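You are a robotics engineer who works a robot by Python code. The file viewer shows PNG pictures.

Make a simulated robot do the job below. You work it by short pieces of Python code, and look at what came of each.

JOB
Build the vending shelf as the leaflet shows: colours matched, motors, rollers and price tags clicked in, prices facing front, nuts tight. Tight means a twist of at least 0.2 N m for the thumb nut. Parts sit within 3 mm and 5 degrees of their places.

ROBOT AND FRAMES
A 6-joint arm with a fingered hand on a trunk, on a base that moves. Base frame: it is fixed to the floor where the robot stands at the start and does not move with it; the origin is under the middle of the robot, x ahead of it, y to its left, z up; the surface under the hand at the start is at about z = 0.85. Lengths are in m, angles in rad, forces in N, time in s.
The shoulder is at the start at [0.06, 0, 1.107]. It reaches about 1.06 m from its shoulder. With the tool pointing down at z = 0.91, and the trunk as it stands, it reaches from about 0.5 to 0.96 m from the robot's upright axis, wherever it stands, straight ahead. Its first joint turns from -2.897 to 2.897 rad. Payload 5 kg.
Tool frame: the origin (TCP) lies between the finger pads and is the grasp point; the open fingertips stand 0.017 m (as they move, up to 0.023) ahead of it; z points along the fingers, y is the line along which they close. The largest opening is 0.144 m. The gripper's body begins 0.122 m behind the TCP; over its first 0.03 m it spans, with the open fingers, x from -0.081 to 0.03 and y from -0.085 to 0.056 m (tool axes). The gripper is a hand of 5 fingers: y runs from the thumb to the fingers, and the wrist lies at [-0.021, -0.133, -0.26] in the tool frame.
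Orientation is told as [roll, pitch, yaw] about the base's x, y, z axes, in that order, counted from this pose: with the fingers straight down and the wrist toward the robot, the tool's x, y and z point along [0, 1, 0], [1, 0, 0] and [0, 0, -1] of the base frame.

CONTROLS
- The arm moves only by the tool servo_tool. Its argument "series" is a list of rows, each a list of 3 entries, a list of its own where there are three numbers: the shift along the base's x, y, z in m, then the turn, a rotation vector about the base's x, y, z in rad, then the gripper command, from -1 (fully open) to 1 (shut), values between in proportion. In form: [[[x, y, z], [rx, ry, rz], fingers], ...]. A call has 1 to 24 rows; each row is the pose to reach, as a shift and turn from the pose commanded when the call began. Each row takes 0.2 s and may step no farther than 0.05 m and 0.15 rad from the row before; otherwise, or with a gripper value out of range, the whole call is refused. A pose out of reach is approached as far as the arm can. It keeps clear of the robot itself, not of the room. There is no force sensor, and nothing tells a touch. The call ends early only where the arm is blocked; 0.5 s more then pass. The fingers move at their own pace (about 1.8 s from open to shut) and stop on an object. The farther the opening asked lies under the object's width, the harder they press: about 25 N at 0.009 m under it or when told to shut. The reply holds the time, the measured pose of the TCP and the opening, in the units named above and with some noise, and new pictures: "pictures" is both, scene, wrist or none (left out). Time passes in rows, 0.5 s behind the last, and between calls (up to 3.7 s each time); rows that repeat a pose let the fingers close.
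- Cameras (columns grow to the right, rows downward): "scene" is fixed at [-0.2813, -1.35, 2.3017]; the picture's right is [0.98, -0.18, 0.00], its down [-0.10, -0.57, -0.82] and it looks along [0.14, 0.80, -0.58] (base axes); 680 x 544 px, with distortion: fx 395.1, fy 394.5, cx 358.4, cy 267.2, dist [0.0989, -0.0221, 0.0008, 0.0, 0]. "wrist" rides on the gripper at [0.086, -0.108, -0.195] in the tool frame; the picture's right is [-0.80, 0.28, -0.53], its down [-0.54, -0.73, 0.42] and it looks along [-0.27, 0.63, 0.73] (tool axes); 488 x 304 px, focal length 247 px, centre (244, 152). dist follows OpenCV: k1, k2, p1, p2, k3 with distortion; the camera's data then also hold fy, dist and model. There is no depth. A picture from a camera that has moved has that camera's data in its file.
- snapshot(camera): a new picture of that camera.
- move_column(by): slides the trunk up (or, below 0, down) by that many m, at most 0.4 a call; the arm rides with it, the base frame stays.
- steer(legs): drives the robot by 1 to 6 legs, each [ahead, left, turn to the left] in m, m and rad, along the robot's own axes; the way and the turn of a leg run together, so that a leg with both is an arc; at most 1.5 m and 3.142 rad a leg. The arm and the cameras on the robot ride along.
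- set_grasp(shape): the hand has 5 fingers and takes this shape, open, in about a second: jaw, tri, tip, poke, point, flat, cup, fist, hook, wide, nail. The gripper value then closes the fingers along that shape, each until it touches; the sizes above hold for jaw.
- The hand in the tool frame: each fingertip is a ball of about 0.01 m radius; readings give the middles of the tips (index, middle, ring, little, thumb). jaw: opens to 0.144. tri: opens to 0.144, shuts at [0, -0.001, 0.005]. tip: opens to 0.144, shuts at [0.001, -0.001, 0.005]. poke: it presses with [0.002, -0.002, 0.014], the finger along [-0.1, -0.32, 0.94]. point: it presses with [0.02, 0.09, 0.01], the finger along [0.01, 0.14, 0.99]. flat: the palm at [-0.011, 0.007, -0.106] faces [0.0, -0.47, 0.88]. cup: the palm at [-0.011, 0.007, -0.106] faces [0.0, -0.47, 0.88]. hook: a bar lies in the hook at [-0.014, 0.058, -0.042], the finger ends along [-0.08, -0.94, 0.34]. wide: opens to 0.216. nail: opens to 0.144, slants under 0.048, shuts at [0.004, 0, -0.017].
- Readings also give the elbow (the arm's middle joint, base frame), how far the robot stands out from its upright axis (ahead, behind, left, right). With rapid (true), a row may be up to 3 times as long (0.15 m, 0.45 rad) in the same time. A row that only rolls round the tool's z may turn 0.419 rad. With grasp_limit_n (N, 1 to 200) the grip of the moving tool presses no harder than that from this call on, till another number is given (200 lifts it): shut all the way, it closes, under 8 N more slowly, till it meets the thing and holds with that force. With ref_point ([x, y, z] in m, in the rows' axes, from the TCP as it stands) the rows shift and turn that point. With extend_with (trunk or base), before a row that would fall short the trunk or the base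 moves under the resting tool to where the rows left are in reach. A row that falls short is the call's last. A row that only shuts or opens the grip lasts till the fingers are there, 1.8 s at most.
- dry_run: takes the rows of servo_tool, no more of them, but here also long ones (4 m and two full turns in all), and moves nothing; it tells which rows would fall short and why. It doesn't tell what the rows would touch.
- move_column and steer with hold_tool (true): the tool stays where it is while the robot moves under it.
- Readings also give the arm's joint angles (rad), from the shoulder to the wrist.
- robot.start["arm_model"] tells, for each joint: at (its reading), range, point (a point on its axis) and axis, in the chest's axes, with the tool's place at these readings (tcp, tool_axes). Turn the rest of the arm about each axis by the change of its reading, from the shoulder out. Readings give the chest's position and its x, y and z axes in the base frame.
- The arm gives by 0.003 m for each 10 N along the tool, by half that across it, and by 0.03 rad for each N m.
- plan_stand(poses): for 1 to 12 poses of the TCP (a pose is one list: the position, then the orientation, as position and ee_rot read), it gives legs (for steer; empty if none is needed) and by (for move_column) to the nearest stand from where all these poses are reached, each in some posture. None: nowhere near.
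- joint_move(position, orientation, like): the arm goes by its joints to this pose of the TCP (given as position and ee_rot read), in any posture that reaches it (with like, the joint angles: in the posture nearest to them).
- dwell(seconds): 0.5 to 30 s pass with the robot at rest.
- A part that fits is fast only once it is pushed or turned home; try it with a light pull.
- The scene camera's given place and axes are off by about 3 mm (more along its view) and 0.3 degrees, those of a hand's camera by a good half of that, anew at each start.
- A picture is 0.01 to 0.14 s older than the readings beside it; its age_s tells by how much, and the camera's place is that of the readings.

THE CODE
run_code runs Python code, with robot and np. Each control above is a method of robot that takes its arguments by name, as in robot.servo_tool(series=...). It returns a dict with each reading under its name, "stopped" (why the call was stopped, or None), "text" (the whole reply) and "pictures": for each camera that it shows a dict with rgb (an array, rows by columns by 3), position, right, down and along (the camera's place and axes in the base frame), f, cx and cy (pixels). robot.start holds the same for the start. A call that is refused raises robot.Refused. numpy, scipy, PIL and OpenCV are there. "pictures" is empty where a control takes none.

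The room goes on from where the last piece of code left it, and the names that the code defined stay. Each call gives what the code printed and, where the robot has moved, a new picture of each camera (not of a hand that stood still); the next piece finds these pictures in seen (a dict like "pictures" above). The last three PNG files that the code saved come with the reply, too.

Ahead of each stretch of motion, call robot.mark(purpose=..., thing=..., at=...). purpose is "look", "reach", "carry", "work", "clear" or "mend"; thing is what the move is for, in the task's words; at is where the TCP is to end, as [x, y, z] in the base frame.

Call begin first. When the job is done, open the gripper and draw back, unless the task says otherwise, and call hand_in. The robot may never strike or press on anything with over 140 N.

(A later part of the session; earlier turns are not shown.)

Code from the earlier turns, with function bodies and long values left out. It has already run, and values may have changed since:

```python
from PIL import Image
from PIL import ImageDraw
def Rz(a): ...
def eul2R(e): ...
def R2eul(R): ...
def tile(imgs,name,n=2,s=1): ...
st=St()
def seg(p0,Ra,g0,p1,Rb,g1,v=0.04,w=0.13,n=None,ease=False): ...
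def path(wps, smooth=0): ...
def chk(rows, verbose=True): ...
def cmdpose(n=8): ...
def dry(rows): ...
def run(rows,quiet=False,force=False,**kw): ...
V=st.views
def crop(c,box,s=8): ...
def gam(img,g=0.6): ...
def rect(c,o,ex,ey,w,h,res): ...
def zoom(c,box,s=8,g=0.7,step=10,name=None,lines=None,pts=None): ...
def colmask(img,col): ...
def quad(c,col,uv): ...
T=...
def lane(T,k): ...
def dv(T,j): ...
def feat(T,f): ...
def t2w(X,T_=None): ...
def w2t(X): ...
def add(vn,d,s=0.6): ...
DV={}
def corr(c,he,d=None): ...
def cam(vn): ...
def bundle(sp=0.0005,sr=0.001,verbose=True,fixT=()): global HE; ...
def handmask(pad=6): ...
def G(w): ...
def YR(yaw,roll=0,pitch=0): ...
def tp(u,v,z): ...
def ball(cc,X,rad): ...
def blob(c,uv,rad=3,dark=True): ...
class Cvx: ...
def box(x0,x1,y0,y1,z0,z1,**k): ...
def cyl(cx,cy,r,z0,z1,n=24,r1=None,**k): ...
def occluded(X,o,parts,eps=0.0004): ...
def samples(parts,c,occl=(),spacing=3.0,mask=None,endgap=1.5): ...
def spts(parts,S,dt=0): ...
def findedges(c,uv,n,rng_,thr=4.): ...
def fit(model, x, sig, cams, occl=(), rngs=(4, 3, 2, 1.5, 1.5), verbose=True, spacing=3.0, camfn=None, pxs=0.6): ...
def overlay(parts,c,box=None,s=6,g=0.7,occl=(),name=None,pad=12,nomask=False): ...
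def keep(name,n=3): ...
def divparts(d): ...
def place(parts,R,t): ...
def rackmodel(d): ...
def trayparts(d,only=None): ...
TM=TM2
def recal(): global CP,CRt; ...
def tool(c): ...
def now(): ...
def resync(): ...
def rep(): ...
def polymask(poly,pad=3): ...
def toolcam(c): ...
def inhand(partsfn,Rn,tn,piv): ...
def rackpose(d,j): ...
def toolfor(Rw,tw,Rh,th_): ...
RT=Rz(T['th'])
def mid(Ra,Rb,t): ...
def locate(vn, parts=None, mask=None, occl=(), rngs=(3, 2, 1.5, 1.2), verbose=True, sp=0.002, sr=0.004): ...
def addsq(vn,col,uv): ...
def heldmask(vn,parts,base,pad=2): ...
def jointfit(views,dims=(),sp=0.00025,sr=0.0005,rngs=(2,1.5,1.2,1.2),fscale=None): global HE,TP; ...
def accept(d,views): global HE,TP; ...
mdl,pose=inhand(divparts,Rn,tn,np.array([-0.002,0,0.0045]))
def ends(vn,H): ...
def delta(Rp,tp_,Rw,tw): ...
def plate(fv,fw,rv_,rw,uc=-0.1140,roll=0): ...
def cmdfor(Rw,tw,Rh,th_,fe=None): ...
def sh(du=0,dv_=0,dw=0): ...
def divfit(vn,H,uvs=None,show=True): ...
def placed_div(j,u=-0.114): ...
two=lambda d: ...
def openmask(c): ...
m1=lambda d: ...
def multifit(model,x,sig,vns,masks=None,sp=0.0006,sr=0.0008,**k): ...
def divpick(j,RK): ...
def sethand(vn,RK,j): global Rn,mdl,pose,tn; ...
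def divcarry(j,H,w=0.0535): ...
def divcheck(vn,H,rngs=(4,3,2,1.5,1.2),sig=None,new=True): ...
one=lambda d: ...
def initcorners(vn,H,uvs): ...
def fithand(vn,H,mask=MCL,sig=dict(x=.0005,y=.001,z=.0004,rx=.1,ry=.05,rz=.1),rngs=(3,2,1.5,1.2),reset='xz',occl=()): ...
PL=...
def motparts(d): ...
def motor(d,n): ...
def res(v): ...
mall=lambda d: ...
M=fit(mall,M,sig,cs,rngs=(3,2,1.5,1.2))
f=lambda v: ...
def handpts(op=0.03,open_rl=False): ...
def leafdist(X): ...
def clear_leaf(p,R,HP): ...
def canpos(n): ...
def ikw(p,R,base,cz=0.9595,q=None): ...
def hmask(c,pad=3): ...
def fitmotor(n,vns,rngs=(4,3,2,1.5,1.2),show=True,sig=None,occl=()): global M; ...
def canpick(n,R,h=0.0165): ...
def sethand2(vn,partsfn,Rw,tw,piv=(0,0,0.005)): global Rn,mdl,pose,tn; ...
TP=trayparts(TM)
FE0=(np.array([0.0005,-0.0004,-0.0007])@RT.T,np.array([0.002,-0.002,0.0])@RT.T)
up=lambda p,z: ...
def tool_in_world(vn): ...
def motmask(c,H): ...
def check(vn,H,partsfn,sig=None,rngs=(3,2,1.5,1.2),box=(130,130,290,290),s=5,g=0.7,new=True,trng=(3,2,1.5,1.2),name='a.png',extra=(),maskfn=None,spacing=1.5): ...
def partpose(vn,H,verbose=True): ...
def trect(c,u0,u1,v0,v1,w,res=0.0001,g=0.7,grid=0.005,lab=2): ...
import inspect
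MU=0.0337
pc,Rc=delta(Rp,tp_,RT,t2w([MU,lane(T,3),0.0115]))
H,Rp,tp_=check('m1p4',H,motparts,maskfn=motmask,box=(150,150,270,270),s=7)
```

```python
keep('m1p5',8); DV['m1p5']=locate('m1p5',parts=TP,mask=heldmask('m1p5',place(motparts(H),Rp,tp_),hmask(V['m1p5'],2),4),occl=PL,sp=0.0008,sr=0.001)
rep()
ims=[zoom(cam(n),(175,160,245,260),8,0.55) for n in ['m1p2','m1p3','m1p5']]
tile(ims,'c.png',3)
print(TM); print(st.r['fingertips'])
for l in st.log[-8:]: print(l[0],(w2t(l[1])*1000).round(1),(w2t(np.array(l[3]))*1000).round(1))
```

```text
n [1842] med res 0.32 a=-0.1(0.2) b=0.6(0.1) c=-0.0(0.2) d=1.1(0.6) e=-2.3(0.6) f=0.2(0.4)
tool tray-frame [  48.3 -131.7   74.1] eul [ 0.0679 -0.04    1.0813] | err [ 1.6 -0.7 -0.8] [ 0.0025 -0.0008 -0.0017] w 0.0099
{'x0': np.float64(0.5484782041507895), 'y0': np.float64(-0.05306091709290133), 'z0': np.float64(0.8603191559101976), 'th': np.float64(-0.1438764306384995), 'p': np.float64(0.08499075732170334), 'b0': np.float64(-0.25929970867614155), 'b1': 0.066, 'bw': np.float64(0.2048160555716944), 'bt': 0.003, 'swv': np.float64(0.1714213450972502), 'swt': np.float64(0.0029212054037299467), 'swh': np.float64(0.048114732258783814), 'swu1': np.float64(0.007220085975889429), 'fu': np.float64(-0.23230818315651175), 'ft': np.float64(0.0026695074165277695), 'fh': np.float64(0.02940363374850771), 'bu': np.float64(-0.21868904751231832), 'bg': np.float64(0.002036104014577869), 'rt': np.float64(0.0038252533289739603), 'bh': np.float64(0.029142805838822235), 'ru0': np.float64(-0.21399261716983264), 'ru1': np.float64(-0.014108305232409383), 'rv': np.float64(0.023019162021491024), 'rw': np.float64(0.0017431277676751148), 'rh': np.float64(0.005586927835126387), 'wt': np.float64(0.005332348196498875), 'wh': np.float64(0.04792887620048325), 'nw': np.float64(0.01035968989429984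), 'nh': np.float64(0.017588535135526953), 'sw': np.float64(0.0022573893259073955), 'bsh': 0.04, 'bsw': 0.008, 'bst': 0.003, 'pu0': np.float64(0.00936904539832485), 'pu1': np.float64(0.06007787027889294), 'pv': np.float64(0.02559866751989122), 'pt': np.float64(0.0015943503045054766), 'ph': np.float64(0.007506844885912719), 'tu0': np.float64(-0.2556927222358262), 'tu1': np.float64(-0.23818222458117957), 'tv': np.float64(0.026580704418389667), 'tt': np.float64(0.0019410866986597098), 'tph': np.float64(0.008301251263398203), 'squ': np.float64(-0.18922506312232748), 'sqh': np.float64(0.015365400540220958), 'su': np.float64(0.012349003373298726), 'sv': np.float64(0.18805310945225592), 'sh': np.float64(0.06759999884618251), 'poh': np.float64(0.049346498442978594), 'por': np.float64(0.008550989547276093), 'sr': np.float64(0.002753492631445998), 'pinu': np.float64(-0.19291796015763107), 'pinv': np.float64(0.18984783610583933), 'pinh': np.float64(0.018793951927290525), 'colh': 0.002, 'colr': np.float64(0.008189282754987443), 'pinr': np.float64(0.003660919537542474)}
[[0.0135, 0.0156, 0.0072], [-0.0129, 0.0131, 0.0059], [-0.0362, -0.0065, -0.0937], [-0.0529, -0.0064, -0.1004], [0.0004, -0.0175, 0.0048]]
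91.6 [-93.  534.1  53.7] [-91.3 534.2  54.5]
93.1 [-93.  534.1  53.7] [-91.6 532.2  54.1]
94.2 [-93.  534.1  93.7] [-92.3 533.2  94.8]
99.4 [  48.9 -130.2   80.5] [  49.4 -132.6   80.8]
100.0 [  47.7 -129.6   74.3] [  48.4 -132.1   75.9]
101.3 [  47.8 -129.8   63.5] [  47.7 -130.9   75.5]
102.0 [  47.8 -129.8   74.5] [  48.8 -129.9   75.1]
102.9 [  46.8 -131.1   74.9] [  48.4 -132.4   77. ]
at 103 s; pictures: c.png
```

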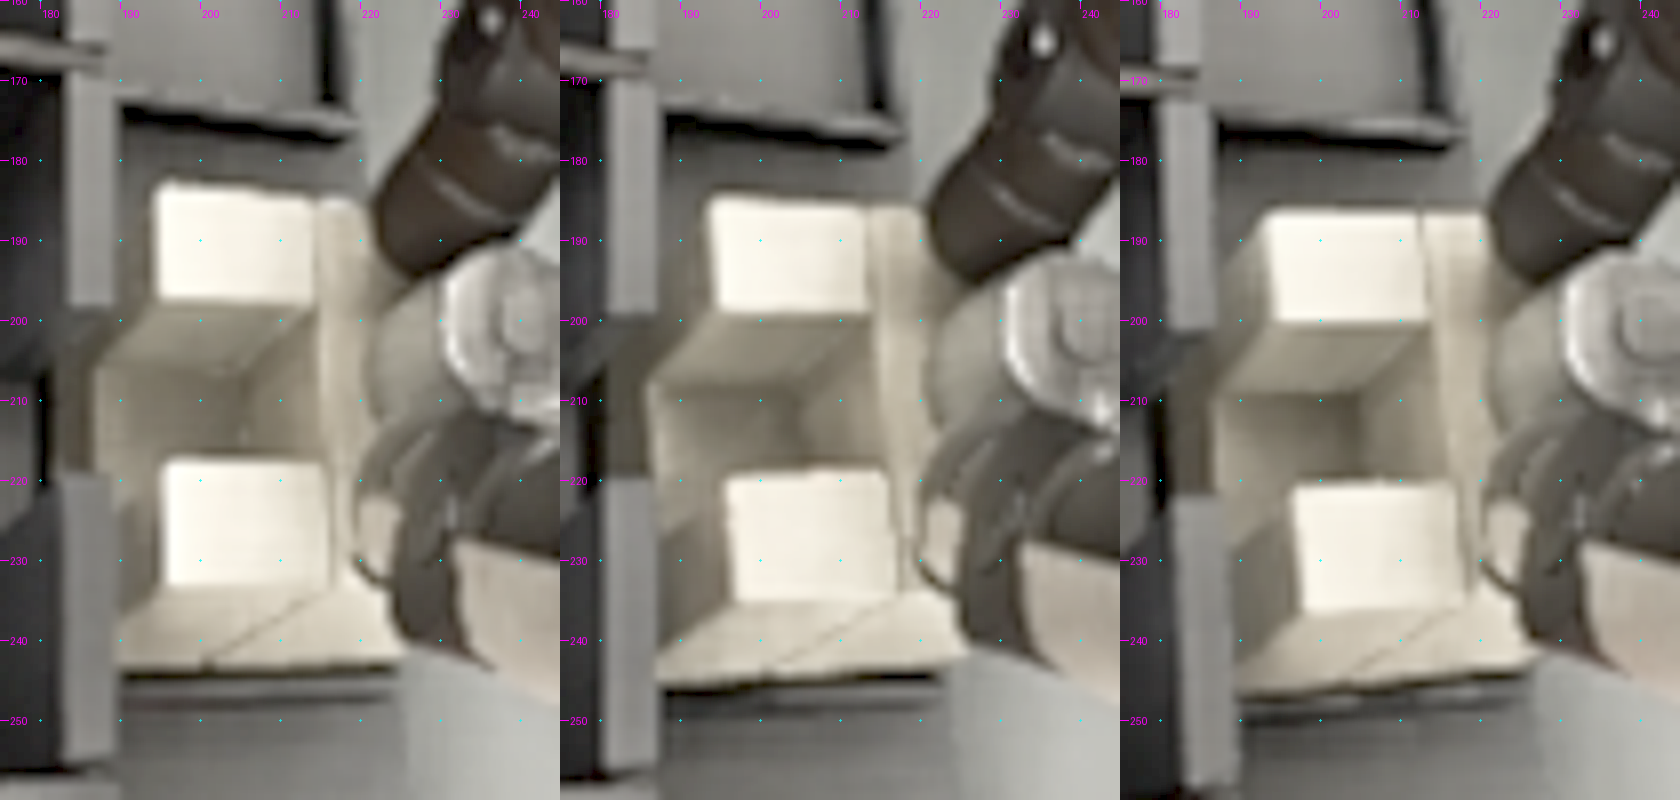

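```python
p,R=now()
pc,Rc=delta(Rp,tp_,RT,t2w([MU,lane(T,3),0.014]))
# the arm's present offset comes from the drag: aim from the measured pose
pc=pc+(p-st.p)*0.7
print((w2t(pc)*1000).round(1))
robot.mark(purpose='mend',thing='motor',at=list(map(float,pc)))
run(path([(st.p+[0,0,0.003],None,1),(pc,Rc,1,0.003,0.03)]))
H,Rp,tp_=check('m1p6',H,motparts,maskfn=motmask,box=(150,150,270,270),s=7); rep()
```

```text
[  47.1 -131.8   76.8]
t 103.7 pos [0.5762, -0.1914, 0.9375] err mm [ 0.  -1.2  0.4] rot err [0.004 0.001 0.   ] w 0.0099 stopped None
n [1849] med res 0.29 a=-0.4(0.2) b=0.2(0.1) c=0.1(0.2) d=0.7(0.6) e=-2.3(0.6) f=-0.7(0.3)
n [166] med res 0.21 x=1.1(0.2) y=0.5(0.2) z=-1.0(0.4) rx=42.0(4.1) ry=-80.0(5.0) rz=-29.8(4.3)
part at [  32.9 -128.2   13.9] rot [ 0.0039  0.0089 -0.0243]
tool tray-frame [  47.6 -132.5   76. ] eul [ 0.0926 -0.0397  1.0484] | err [ 0.5 -0.7 -0.8] [ 0.005   0.0015 -0.0002] w 0.0099
at 104 s; pictures: scene, wrist, a.png
```

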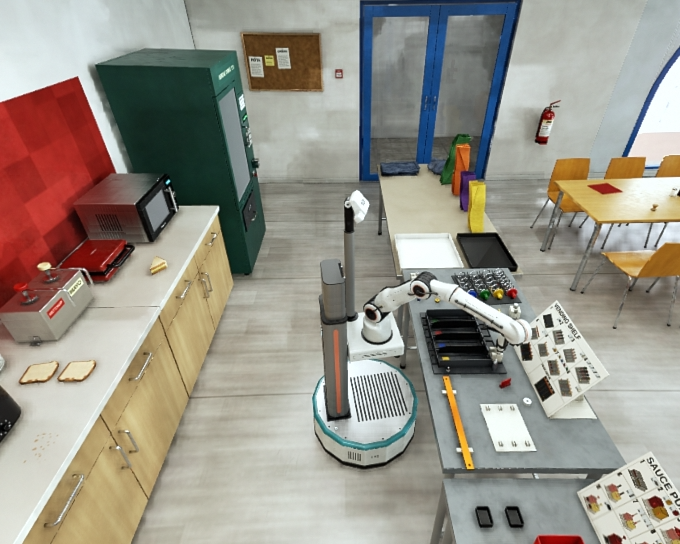

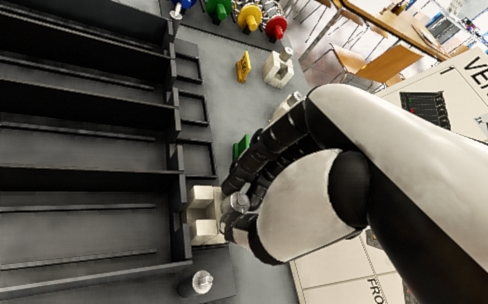

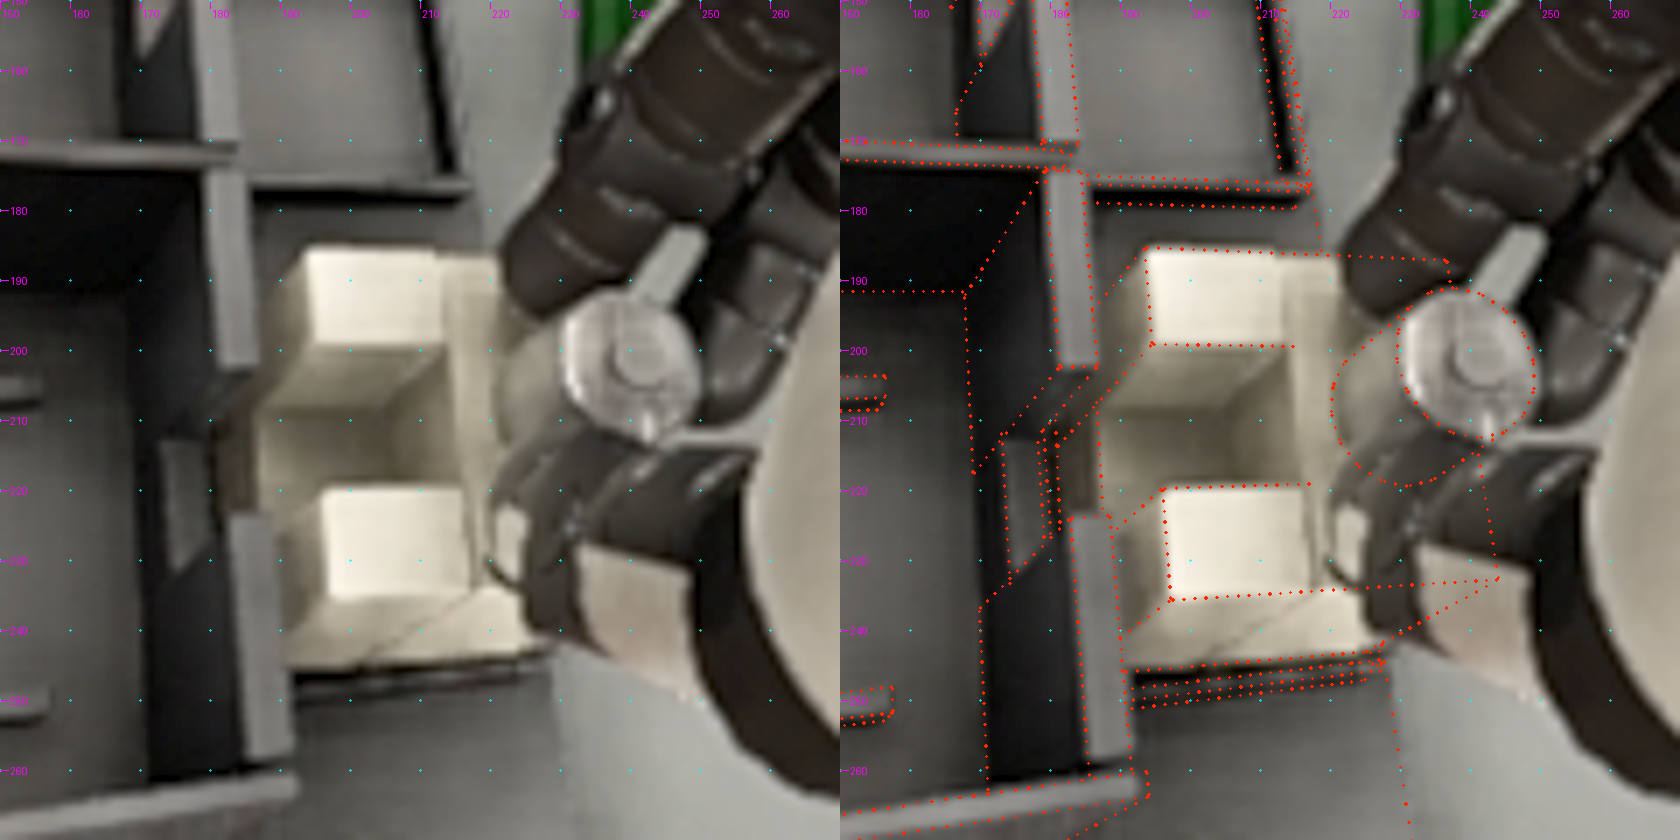

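```python
pc,Rc=delta(Rp,tp_,RT,t2w([0.0335,lane(T,3),0.0135]))
robot.mark(purpose='carry',thing='motor',at=list(map(float,pc+[0,0,-0.007])))
run(path([(pc,Rc,1,0.003,0.03),(pc,Rc,1),(pc+[0,0,-0.007],Rc,1,0.0025)]))
H,Rp,tp_=check('m1p7',H,motparts,maskfn=motmask,box=(150,150,270,270),s=7); rep()
```

```text
t 105.0 pos [0.5773, -0.19, 0.9308] err mm [ 0.8 -0.9  1. ] rot err [ 0.002  0.001 -0.   ] w 0.0099 stopped None
n [1802] med res 0.30 a=0.0(0.2) b=-0.2(0.1) c=0.0(0.2) d=1.6(0.6) e=-3.0(0.6) f=0.1(0.3)
n [159] med res 0.22 x=0.9(0.2) y=0.4(0.2) z=-1.0(0.4) rx=39.7(4.5) ry=-66.0(6.3) rz=-33.6(4.4)
part at [  33.4 -128.1    6.7] rot [0.0052 0.0128 0.0028]
tool tray-frame [  47.8 -132.    68.6] eul [ 0.0828 -0.0357  1.0711] | err [ 0.6 -1.4 -0.8] [ 0.0005  0.0039 -0.0021] w 0.0099
at 105 s; pictures: scene, wrist, a.png
```

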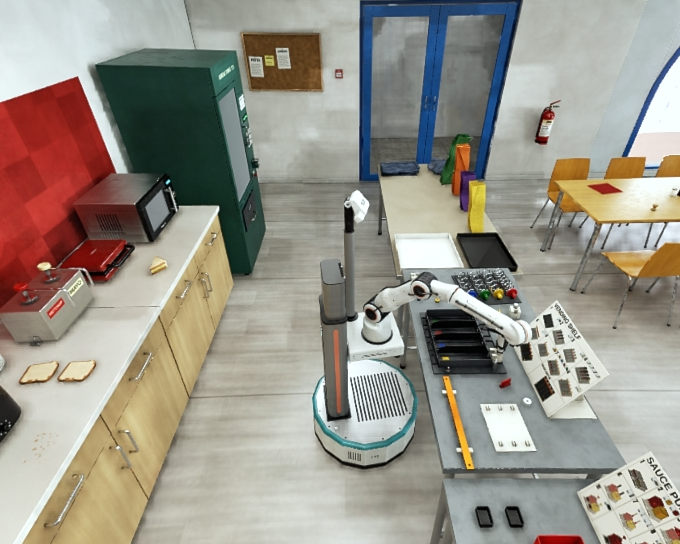

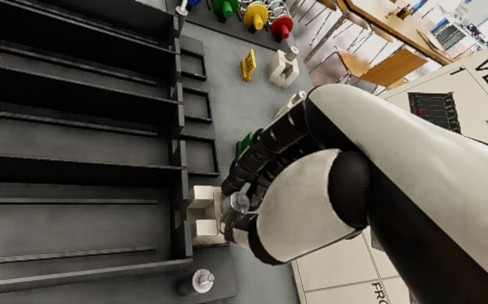

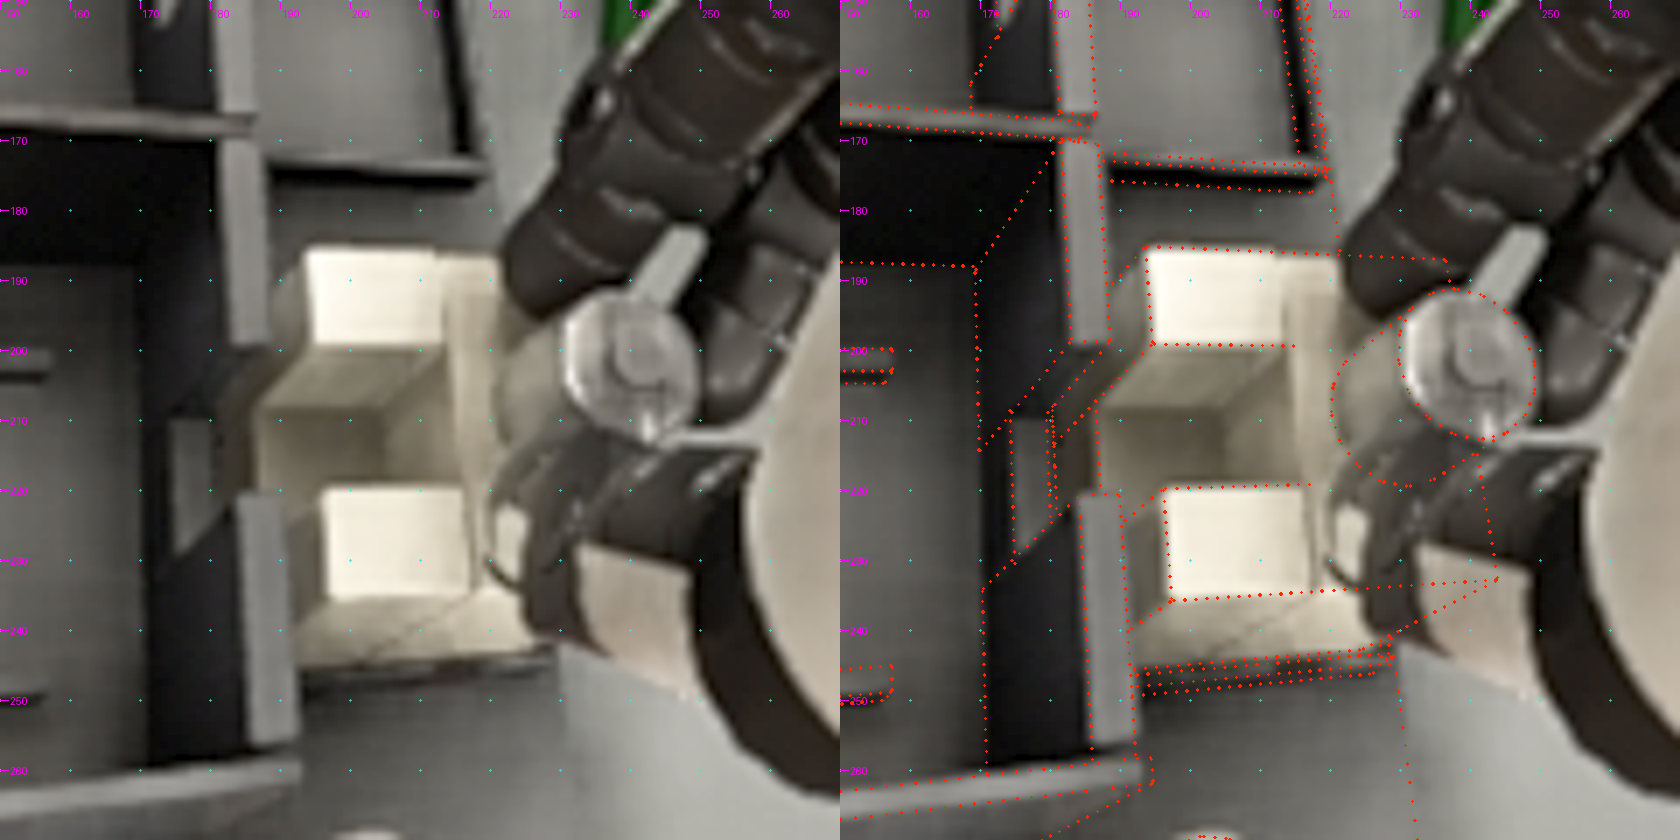

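```python
p0=st.p.copy()
robot.mark(purpose='work',thing='motor',at=list(map(float,p0+[0,0,-0.007])))
run(path([(p0+[0,0,-0.011],None,1,0.003)]))
H,Rp,tp_=check('m1p8',H,motparts,maskfn=motmask,box=(150,150,270,270),s=7); rep()
```

```text
t 106.0 pos [0.5777, -0.1903, 0.9259] err mm [ 1.2 -1.2  7.1] rot err [ 0.001 -0.001 -0.001] w 0.0103 stopped None
n [1785] med res 0.30 a=-0.9(0.2) b=1.0(0.1) c=-1.0(0.2) d=0.6(0.5) e=-2.0(0.6) f=-0.6(0.3)
n [145] med res 0.23 x=0.8(0.2) y=0.6(0.2) z=-0.9(0.4) rx=40.7(5.0) ry=-56.7(7.7) rz=-38.4(4.7)
part at [  32.9 -127.4    2. ] rot [0.0072 0.0185 0.0075]
tool tray-frame [  48.6 -132.2   65.2] eul [ 0.0794 -0.0372  1.0716] | err [ 1.4 -1.6  6.8] [ 0.0002  0.0001 -0.0017] w 0.0103
at 106 s; pictures: scene, wrist, a.png
```

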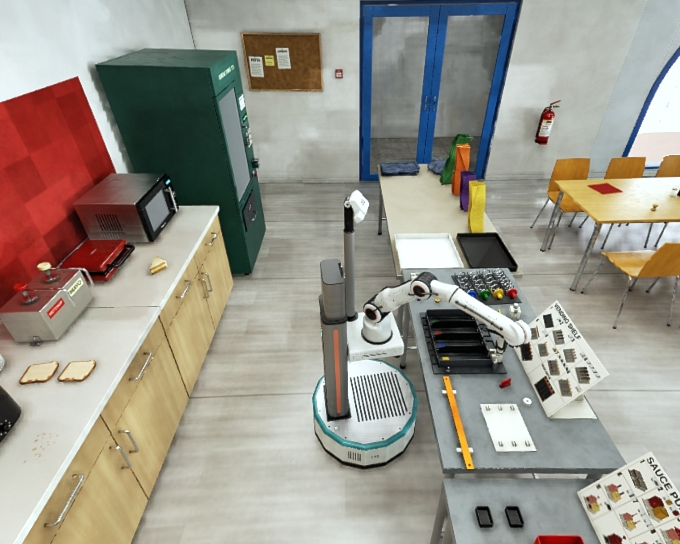

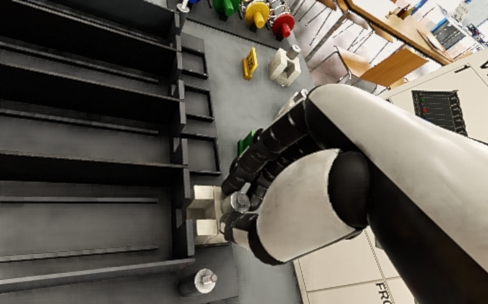

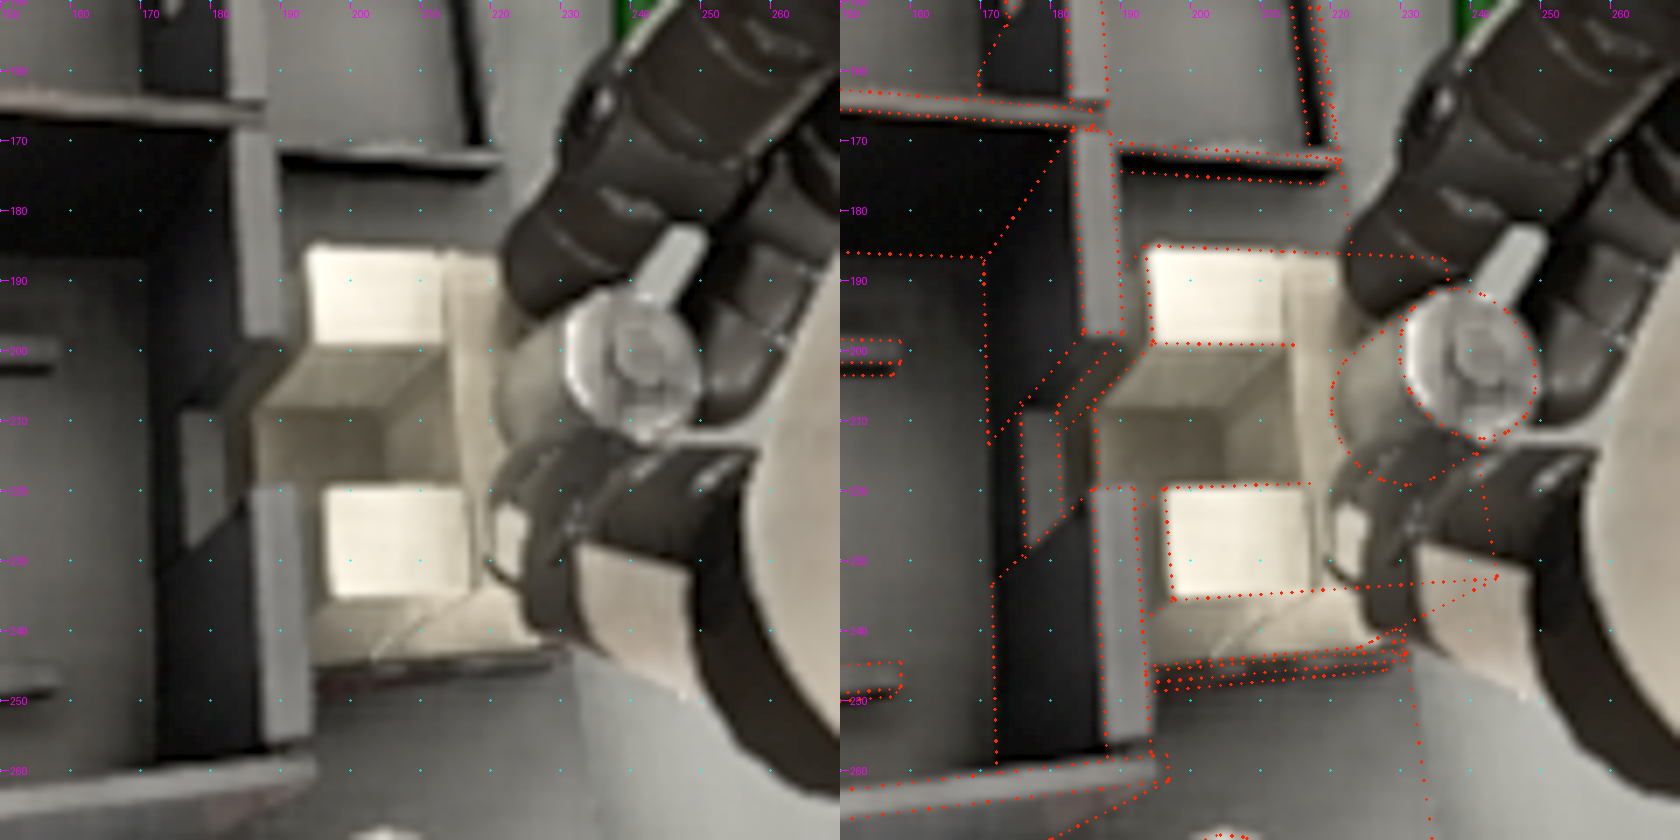

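```python
p,R=now()
zt=p[2]+0.0008+0.003
run(path([(up(st.p,zt),None,1,0.004)]))
H,Rp,tp_=check('m1p9',H,motparts,maskfn=motmask,box=(150,150,270,270),s=7); rep()
```

```text
t 107.0 pos [0.5786, -0.1894, 0.9268] err mm [ 2.1 -0.3 -2.5] rot err [0.002 0.002 0.001] w 0.0099 stopped None
n [1776] med res 0.30 a=0.5(0.2) b=0.0(0.1) c=0.5(0.2) d=0.9(0.6) e=-2.3(0.6) f=0.5(0.4)
n [138] med res 0.20 x=1.0(0.2) y=0.5(0.2) z=-0.6(0.4) rx=38.8(5.0) ry=-60.9(7.3) rz=-38.3(4.8)
part at [  32.6 -127.5    2.8] rot [0.0071 0.0165 0.0078]
tool tray-frame [  46.9 -131.7   64.8] eul [ 0.0818 -0.0357  1.071 ] | err [-0.3 -1.1 -4.2] [ 0.      0.003  -0.0022] w 0.0099
at 107 s; pictures: scene, wrist, a.png
```

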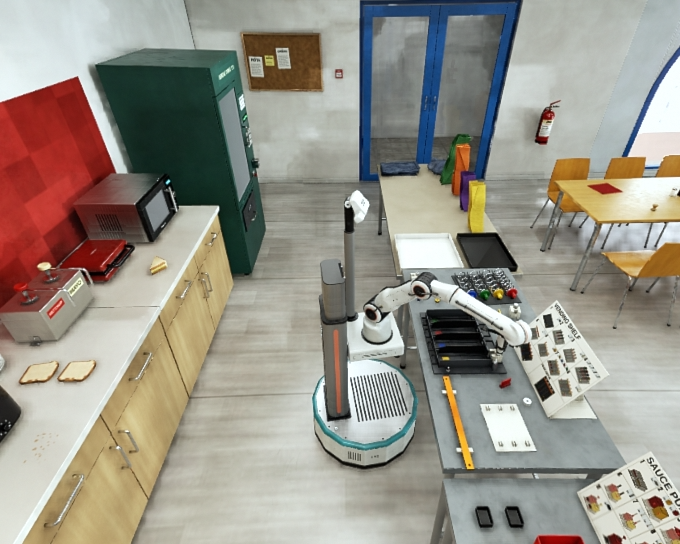

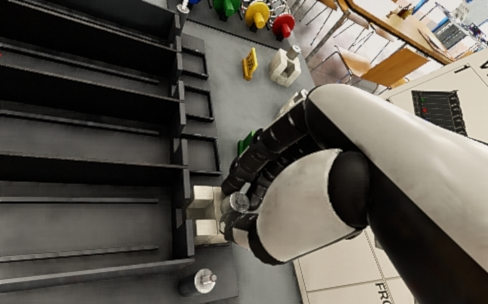

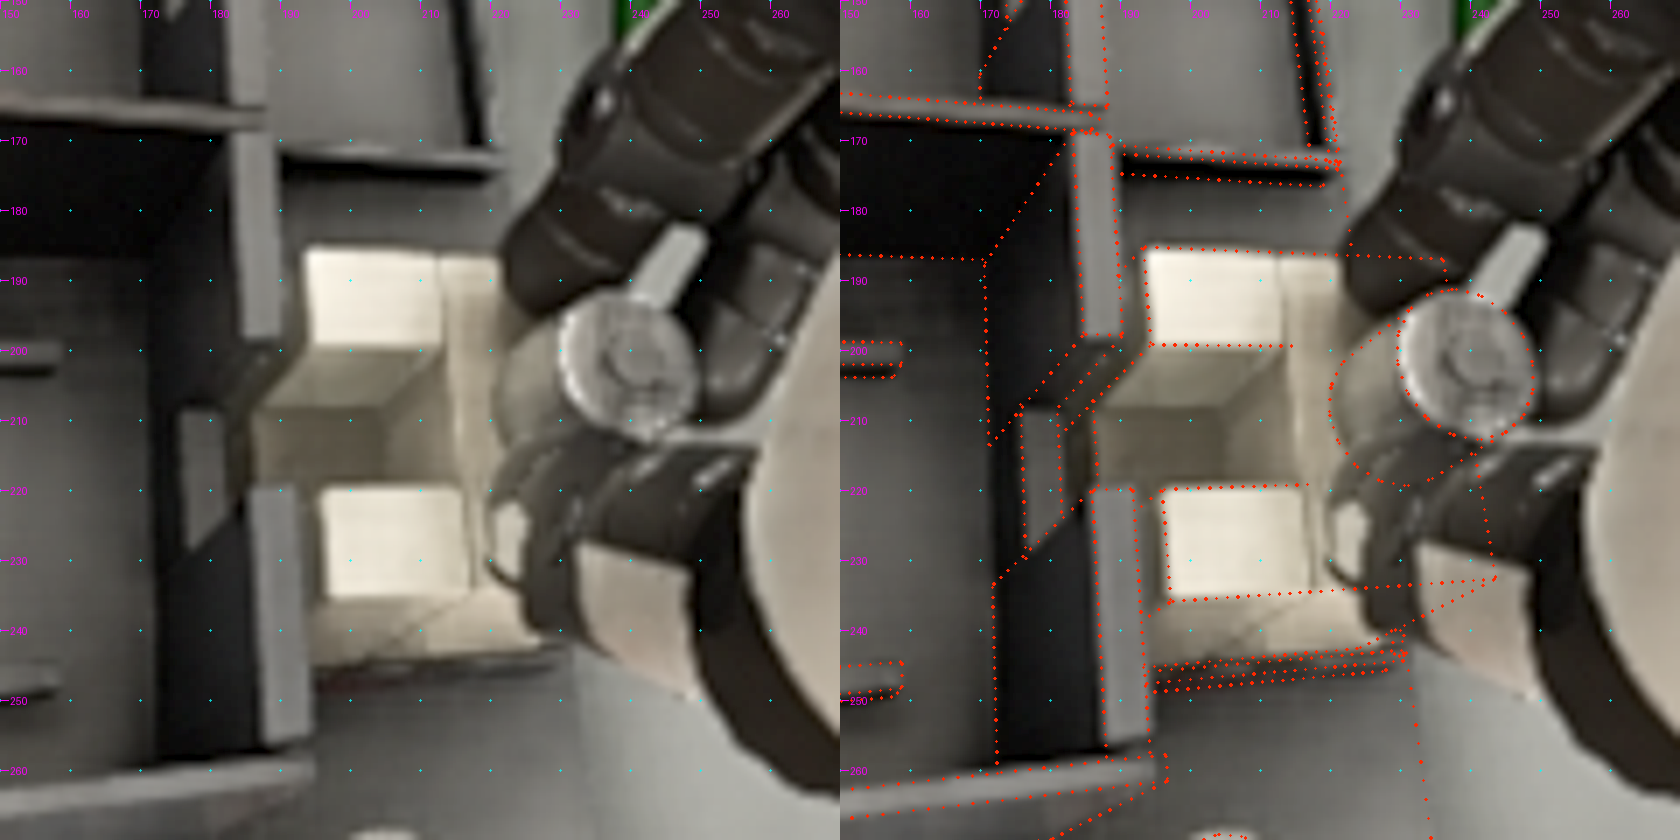

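```python
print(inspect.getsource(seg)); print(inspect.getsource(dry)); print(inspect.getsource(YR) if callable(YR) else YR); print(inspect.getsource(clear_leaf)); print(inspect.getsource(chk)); print(FE0)
RA=eul2R([0,0,1.0])
pA=canpick('A',RA,0.0205); print(pA)
g0=G(0.036)
p,R=now()
rows=path([(up(st.p,p[2]+0.0008),None,1)])+[(up(st.p,p[2]+0.0008),st.R,g0)]
p1=up(st.p,0.985)
sv=(st.p.copy(),st.R.copy(),st.g)
st.p,st.g=rows[-1][0],g0
rows2=path([(p1,None,g0,0.025),(np.array([0.50,0.2,0.99]),mid(st.R,RA,0.6),g0,0.048),(up(pA,0.965),RA,g0,0.04)],smooth=2)
st.p,st.R,st.g=sv
print(len(rows2),dry(rows+rows2))
```

```text
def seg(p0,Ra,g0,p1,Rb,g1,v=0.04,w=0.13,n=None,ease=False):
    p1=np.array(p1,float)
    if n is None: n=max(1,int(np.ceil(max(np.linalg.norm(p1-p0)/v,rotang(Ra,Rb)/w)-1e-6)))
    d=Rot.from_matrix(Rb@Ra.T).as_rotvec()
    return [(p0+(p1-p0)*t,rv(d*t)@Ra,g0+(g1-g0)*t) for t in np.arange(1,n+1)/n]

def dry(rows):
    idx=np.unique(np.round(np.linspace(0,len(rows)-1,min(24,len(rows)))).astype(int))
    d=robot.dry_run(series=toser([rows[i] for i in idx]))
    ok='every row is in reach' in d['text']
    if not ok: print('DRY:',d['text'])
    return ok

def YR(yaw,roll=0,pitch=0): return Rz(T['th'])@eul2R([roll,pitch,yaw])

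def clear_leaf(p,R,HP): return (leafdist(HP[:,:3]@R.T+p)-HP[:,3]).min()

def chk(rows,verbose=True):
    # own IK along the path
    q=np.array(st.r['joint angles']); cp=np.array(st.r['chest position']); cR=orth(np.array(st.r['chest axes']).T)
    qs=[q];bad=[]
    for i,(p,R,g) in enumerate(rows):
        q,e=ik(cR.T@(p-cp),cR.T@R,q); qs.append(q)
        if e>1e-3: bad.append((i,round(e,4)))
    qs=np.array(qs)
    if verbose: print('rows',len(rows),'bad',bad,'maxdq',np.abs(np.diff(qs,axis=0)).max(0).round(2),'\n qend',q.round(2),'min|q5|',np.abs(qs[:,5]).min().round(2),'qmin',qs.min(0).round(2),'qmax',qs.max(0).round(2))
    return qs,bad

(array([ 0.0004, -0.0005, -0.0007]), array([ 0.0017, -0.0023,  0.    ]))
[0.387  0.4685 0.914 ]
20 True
at 107 s; pictures: scene, wrist
```

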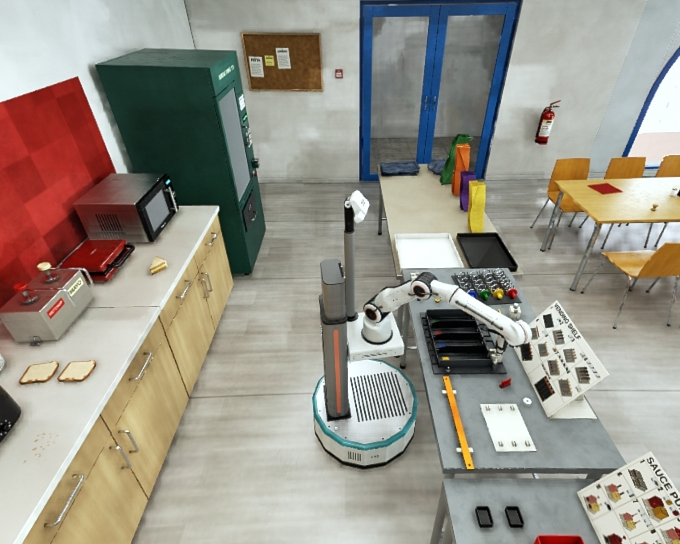

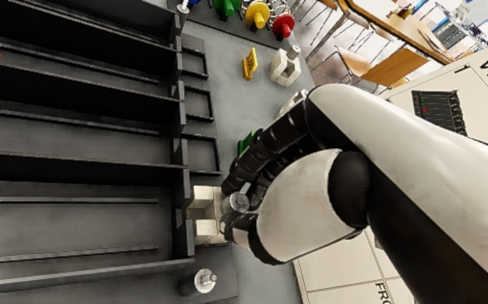

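```python
robot.mark(purpose='clear',thing='motor',at=list(map(float,p1)))
run(rows)
robot.mark(purpose='reach',thing='motor',at=list(map(float,pA)))
rows2=path([(p1,None,g0,0.025),(np.array([0.53,0.22,0.99]),mid(st.R,RA,0.6),g0,0.048),(up(pA,0.962),RA,g0,0.045)],smooth=2)
run(rows2)
keep('m2g0')
im=fitmotor('A',['m2g0'],rngs=(6,4,3,2,1.5,1.2)); Image.fromarray(np.array(im)).save('a.png'); print({k:round(M['A'+k],4) for k in 'xya'})
```

```text
t 108.9 pos [0.5787, -0.1898, 0.9264] err mm [ 2.2 -0.7  0.5] rot err [ 0.002  0.001 -0.001] w 0.0373 stopped None
t 113.8 pos [0.3868, 0.4682, 0.9625] err mm [-0.2 -0.3  0.5] rot err [ 0.005 -0.003 -0.003] w 0.0373 stopped None
n [154] med res 0.23 Ax=376.0(0.1) Ay=472.3(0.1) Aa=-99.2(5.2)
{'x': np.float64(0.376), 'y': np.float64(0.4723), 'a': np.float64(-0.0992)}
at 114 s; pictures: scene, wrist, a.png
```

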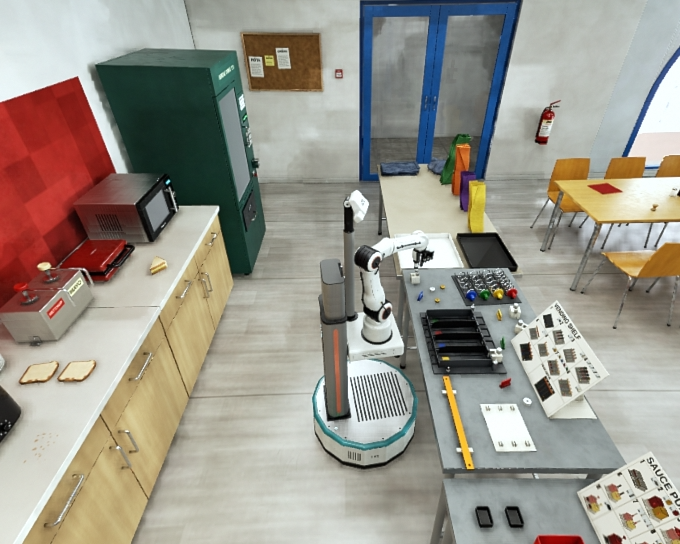

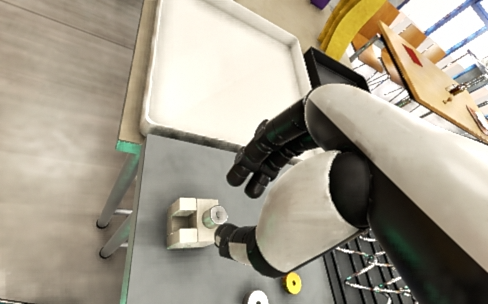

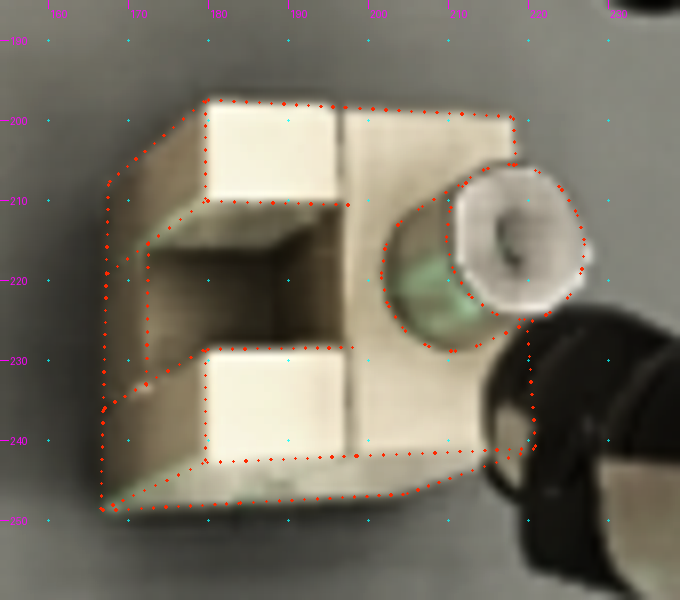

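```python
pA=canpick('A',RA,0.0205)-FE0[0]*[1,1,0]
robot.mark(purpose='reach',thing='motor',at=list(map(float,pA)))
rows=path([(pA+[0,0,0.02],RA,g0,0.02),(pA,RA,g0,0.01)])
run(rows+[(pA,RA,1),(pA,RA,1)],grasp_limit_n=12)
keep('m2g1')
im=fitmotor('A',['m2g1'],rngs=(4,3,2,1.5,1.2)); Image.fromarray(np.array(im)).save('a.png'); print({k:round(M['A'+k],4) for k in 'xya'}); print(st.r['fingertips']); rep()
```

```text
t 116.7 pos [0.3865, 0.468, 0.9153] err mm [ 1.  -2.5  1.3] rot err [ 0.003  0.001 -0.003] w 0.0127 stopped None
n [131] med res 0.25 Ax=375.5(0.1) Ay=471.5(0.1) Aa=-146.0(5.6)
{'x': np.float64(0.3755), 'y': np.float64(0.4715), 'a': np.float64(-0.146)}
[[0.0123, 0.0148, 0.0061], [-0.0121, 0.0183, 0.0061], [-0.0359, -0.0098, -0.0835], [-0.0514, -0.0109, -0.0928], [-0.0005, -0.018, 0.0045]]
tool tray-frame [-235.8  493.2   52.7] eul [ 0.0001 -0.0003  1.14  ] | err [ 0.6 -1.6 -1. ] [ 0.0003 -0.     -0.0039] w 0.0127
at 117 s; pictures: scene, wrist, a.png
```

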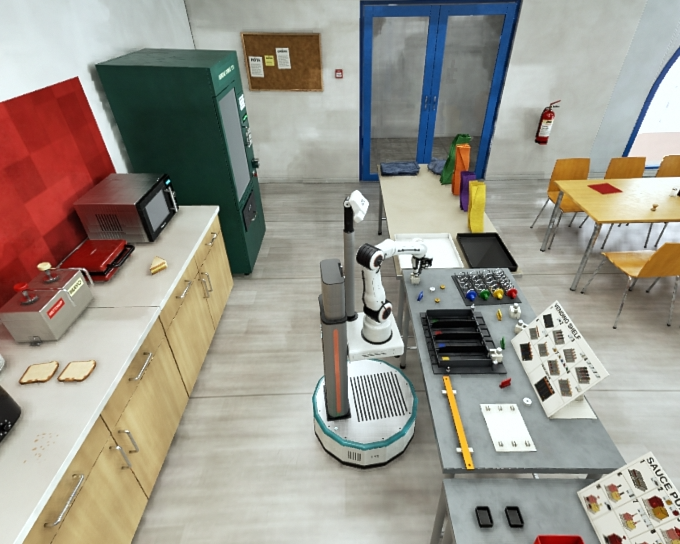

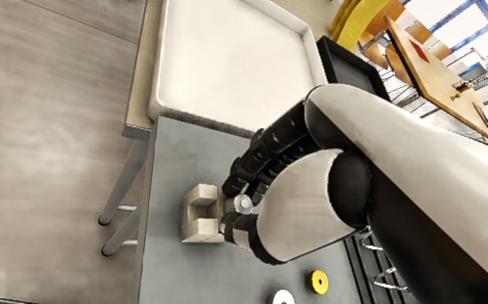

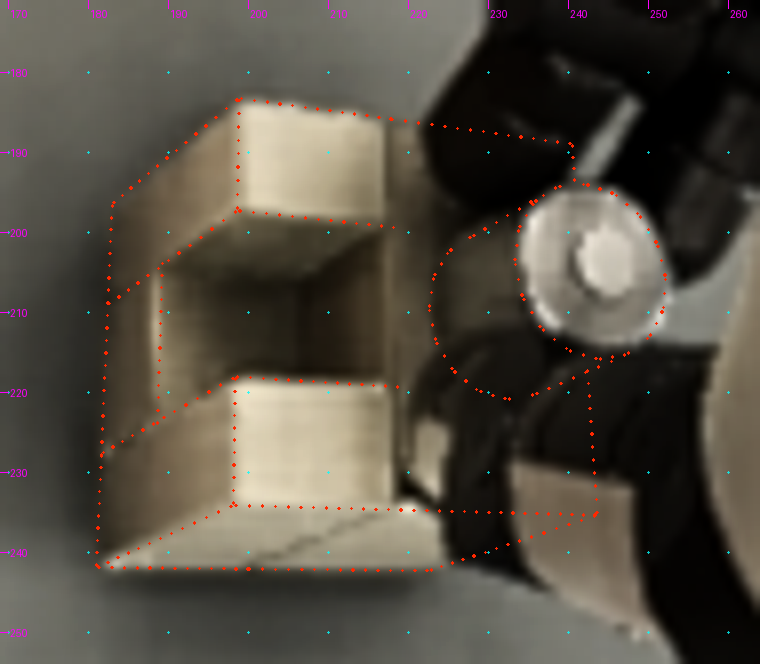

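```python
def motpose(n): return Rz(M[n+'a']),np.array([M[n+'x'],M[n+'y'],M['tz']])
H=sethand2('m2g1',motparts,*motpose('A')); H.update({k:M[k] for k in ['mL','mW','mH','mf','mn','mnb','cx','cr','ch']})
Rh,th_=pose(H); print(th_)
pc,Rc=cmdfor(RT,t2w([0.0355,lane(T,2),0.016]),Rh,th_,FE0); print((w2t(pc)*1000).round(1),R2eul(RT.T@Rc))
robot.mark(purpose='carry',thing='motor',at=list(map(float,pc+[0,0,-0.016])))
rows=path([(st.p+[0,0,0.015],None,1,0.015),(up(st.p,0.99)+[0.02,-0.005,0],None,1,0.035),(np.array([0.54,0.25,1.015]),mid(st.R,Rc,0.5),1,0.045),(up(pc+sh(4),1.012),Rc,1,0.045),(pc+sh(2,0,20),Rc,1,0.025),(pc,Rc,1,0.012)],smooth=1)
run(rows+[rows[-1]])
H,Rp,tp_=check('m2p0',H,motparts,maskfn=motmask,box=(150,150,270,270),s=7); rep()
```

```text
[ 0.0101 -0.0034  0.0637]
[ 45.6 -43.2  80.4] [0.0011 0.0024 1.1421]
t 122.4 pos [0.5885, -0.1042, 0.942] err mm [ 1.1 -1.8  1.3] rot err [0.003 0.002 0.001] w 0.0119 stopped None
n [1646] med res 0.27 a=0.9(0.2) b=0.7(0.2) c=0.6(0.2) d=1.5(0.6) e=-1.6(0.6) f=-0.1(0.4)
n [167] med res 0.21 x=0.1(0.2) y=0.3(0.2) z=-0.3(0.4) rx=7.7(4.0) ry=-4.1(5.1) rz=6.6(4.2)
part at [ 34.7 -42.7  17.2] rot [-0.0084  0.0029 -0.007 ]
tool tray-frame [ 44.4 -44.9  79.7] eul [0.0039 0.0029 1.1418] | err [-1.2 -1.6 -0.7] [ 0.0006  0.0027 -0.0003] w 0.0119
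at 122 s; pictures: scene, wrist, a.png
```

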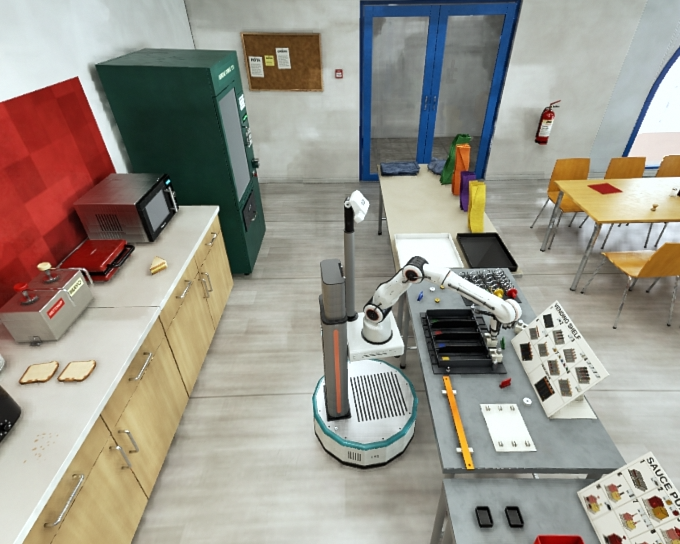

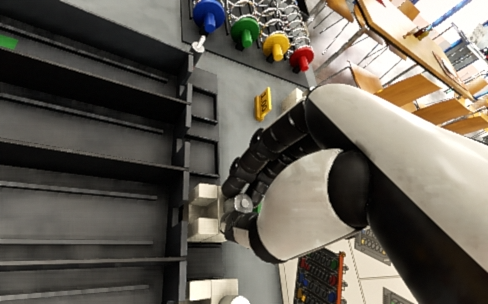

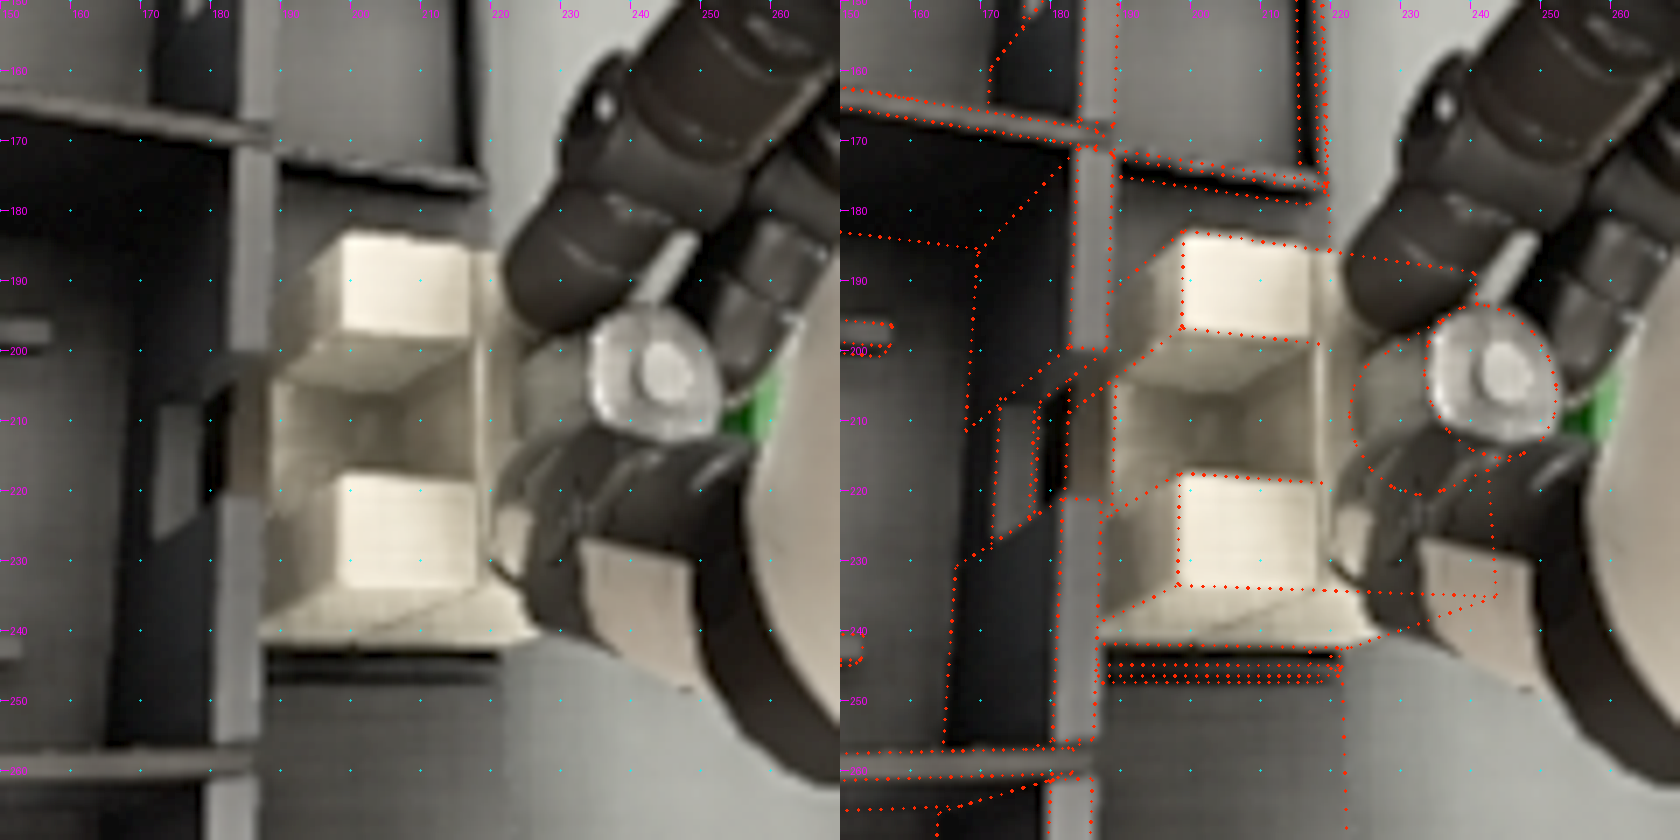

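```python
pc,Rc=delta(Rp,tp_,RT,t2w([0.0333,lane(T,2),0.014]))
run(path([(pc,Rc,1,0.004,0.03),(pc,Rc,1),(pc+[0,0,-0.0075],Rc,1,0.0026)]))
H,Rp,tp_=check('m2p1',H,motparts,maskfn=motmask,box=(150,150,270,270),s=7); rep()
```

```text
t 123.7 pos [0.587, -0.1047, 0.9296] err mm [ 1.1 -2.3 -0.5] rot err [0.002 0.004 0.001] w 0.0119 stopped None
n [1644] med res 0.24 a=0.3(0.2) b=0.5(0.1) c=0.7(0.2) d=0.3(0.6) e=-2.1(0.6) f=-0.3(0.4)
n [144] med res 0.13 x=0.0(0.2) y=0.5(0.2) z=-0.3(0.4) rx=11.9(4.6) ry=7.2(7.2) rz=-7.3(4.5)
part at [ 33.1 -42.3   6.4] rot [0.0008 0.0159 0.0153]
tool tray-frame [ 43.9 -44.4  68.6] eul [ 0.0094 -0.005   1.1502] | err [-0.2 -0.9 -1.2] [0.0017 0.0074 0.0012] w 0.0119
at 124 s; pictures: scene, wrist, a.png
```

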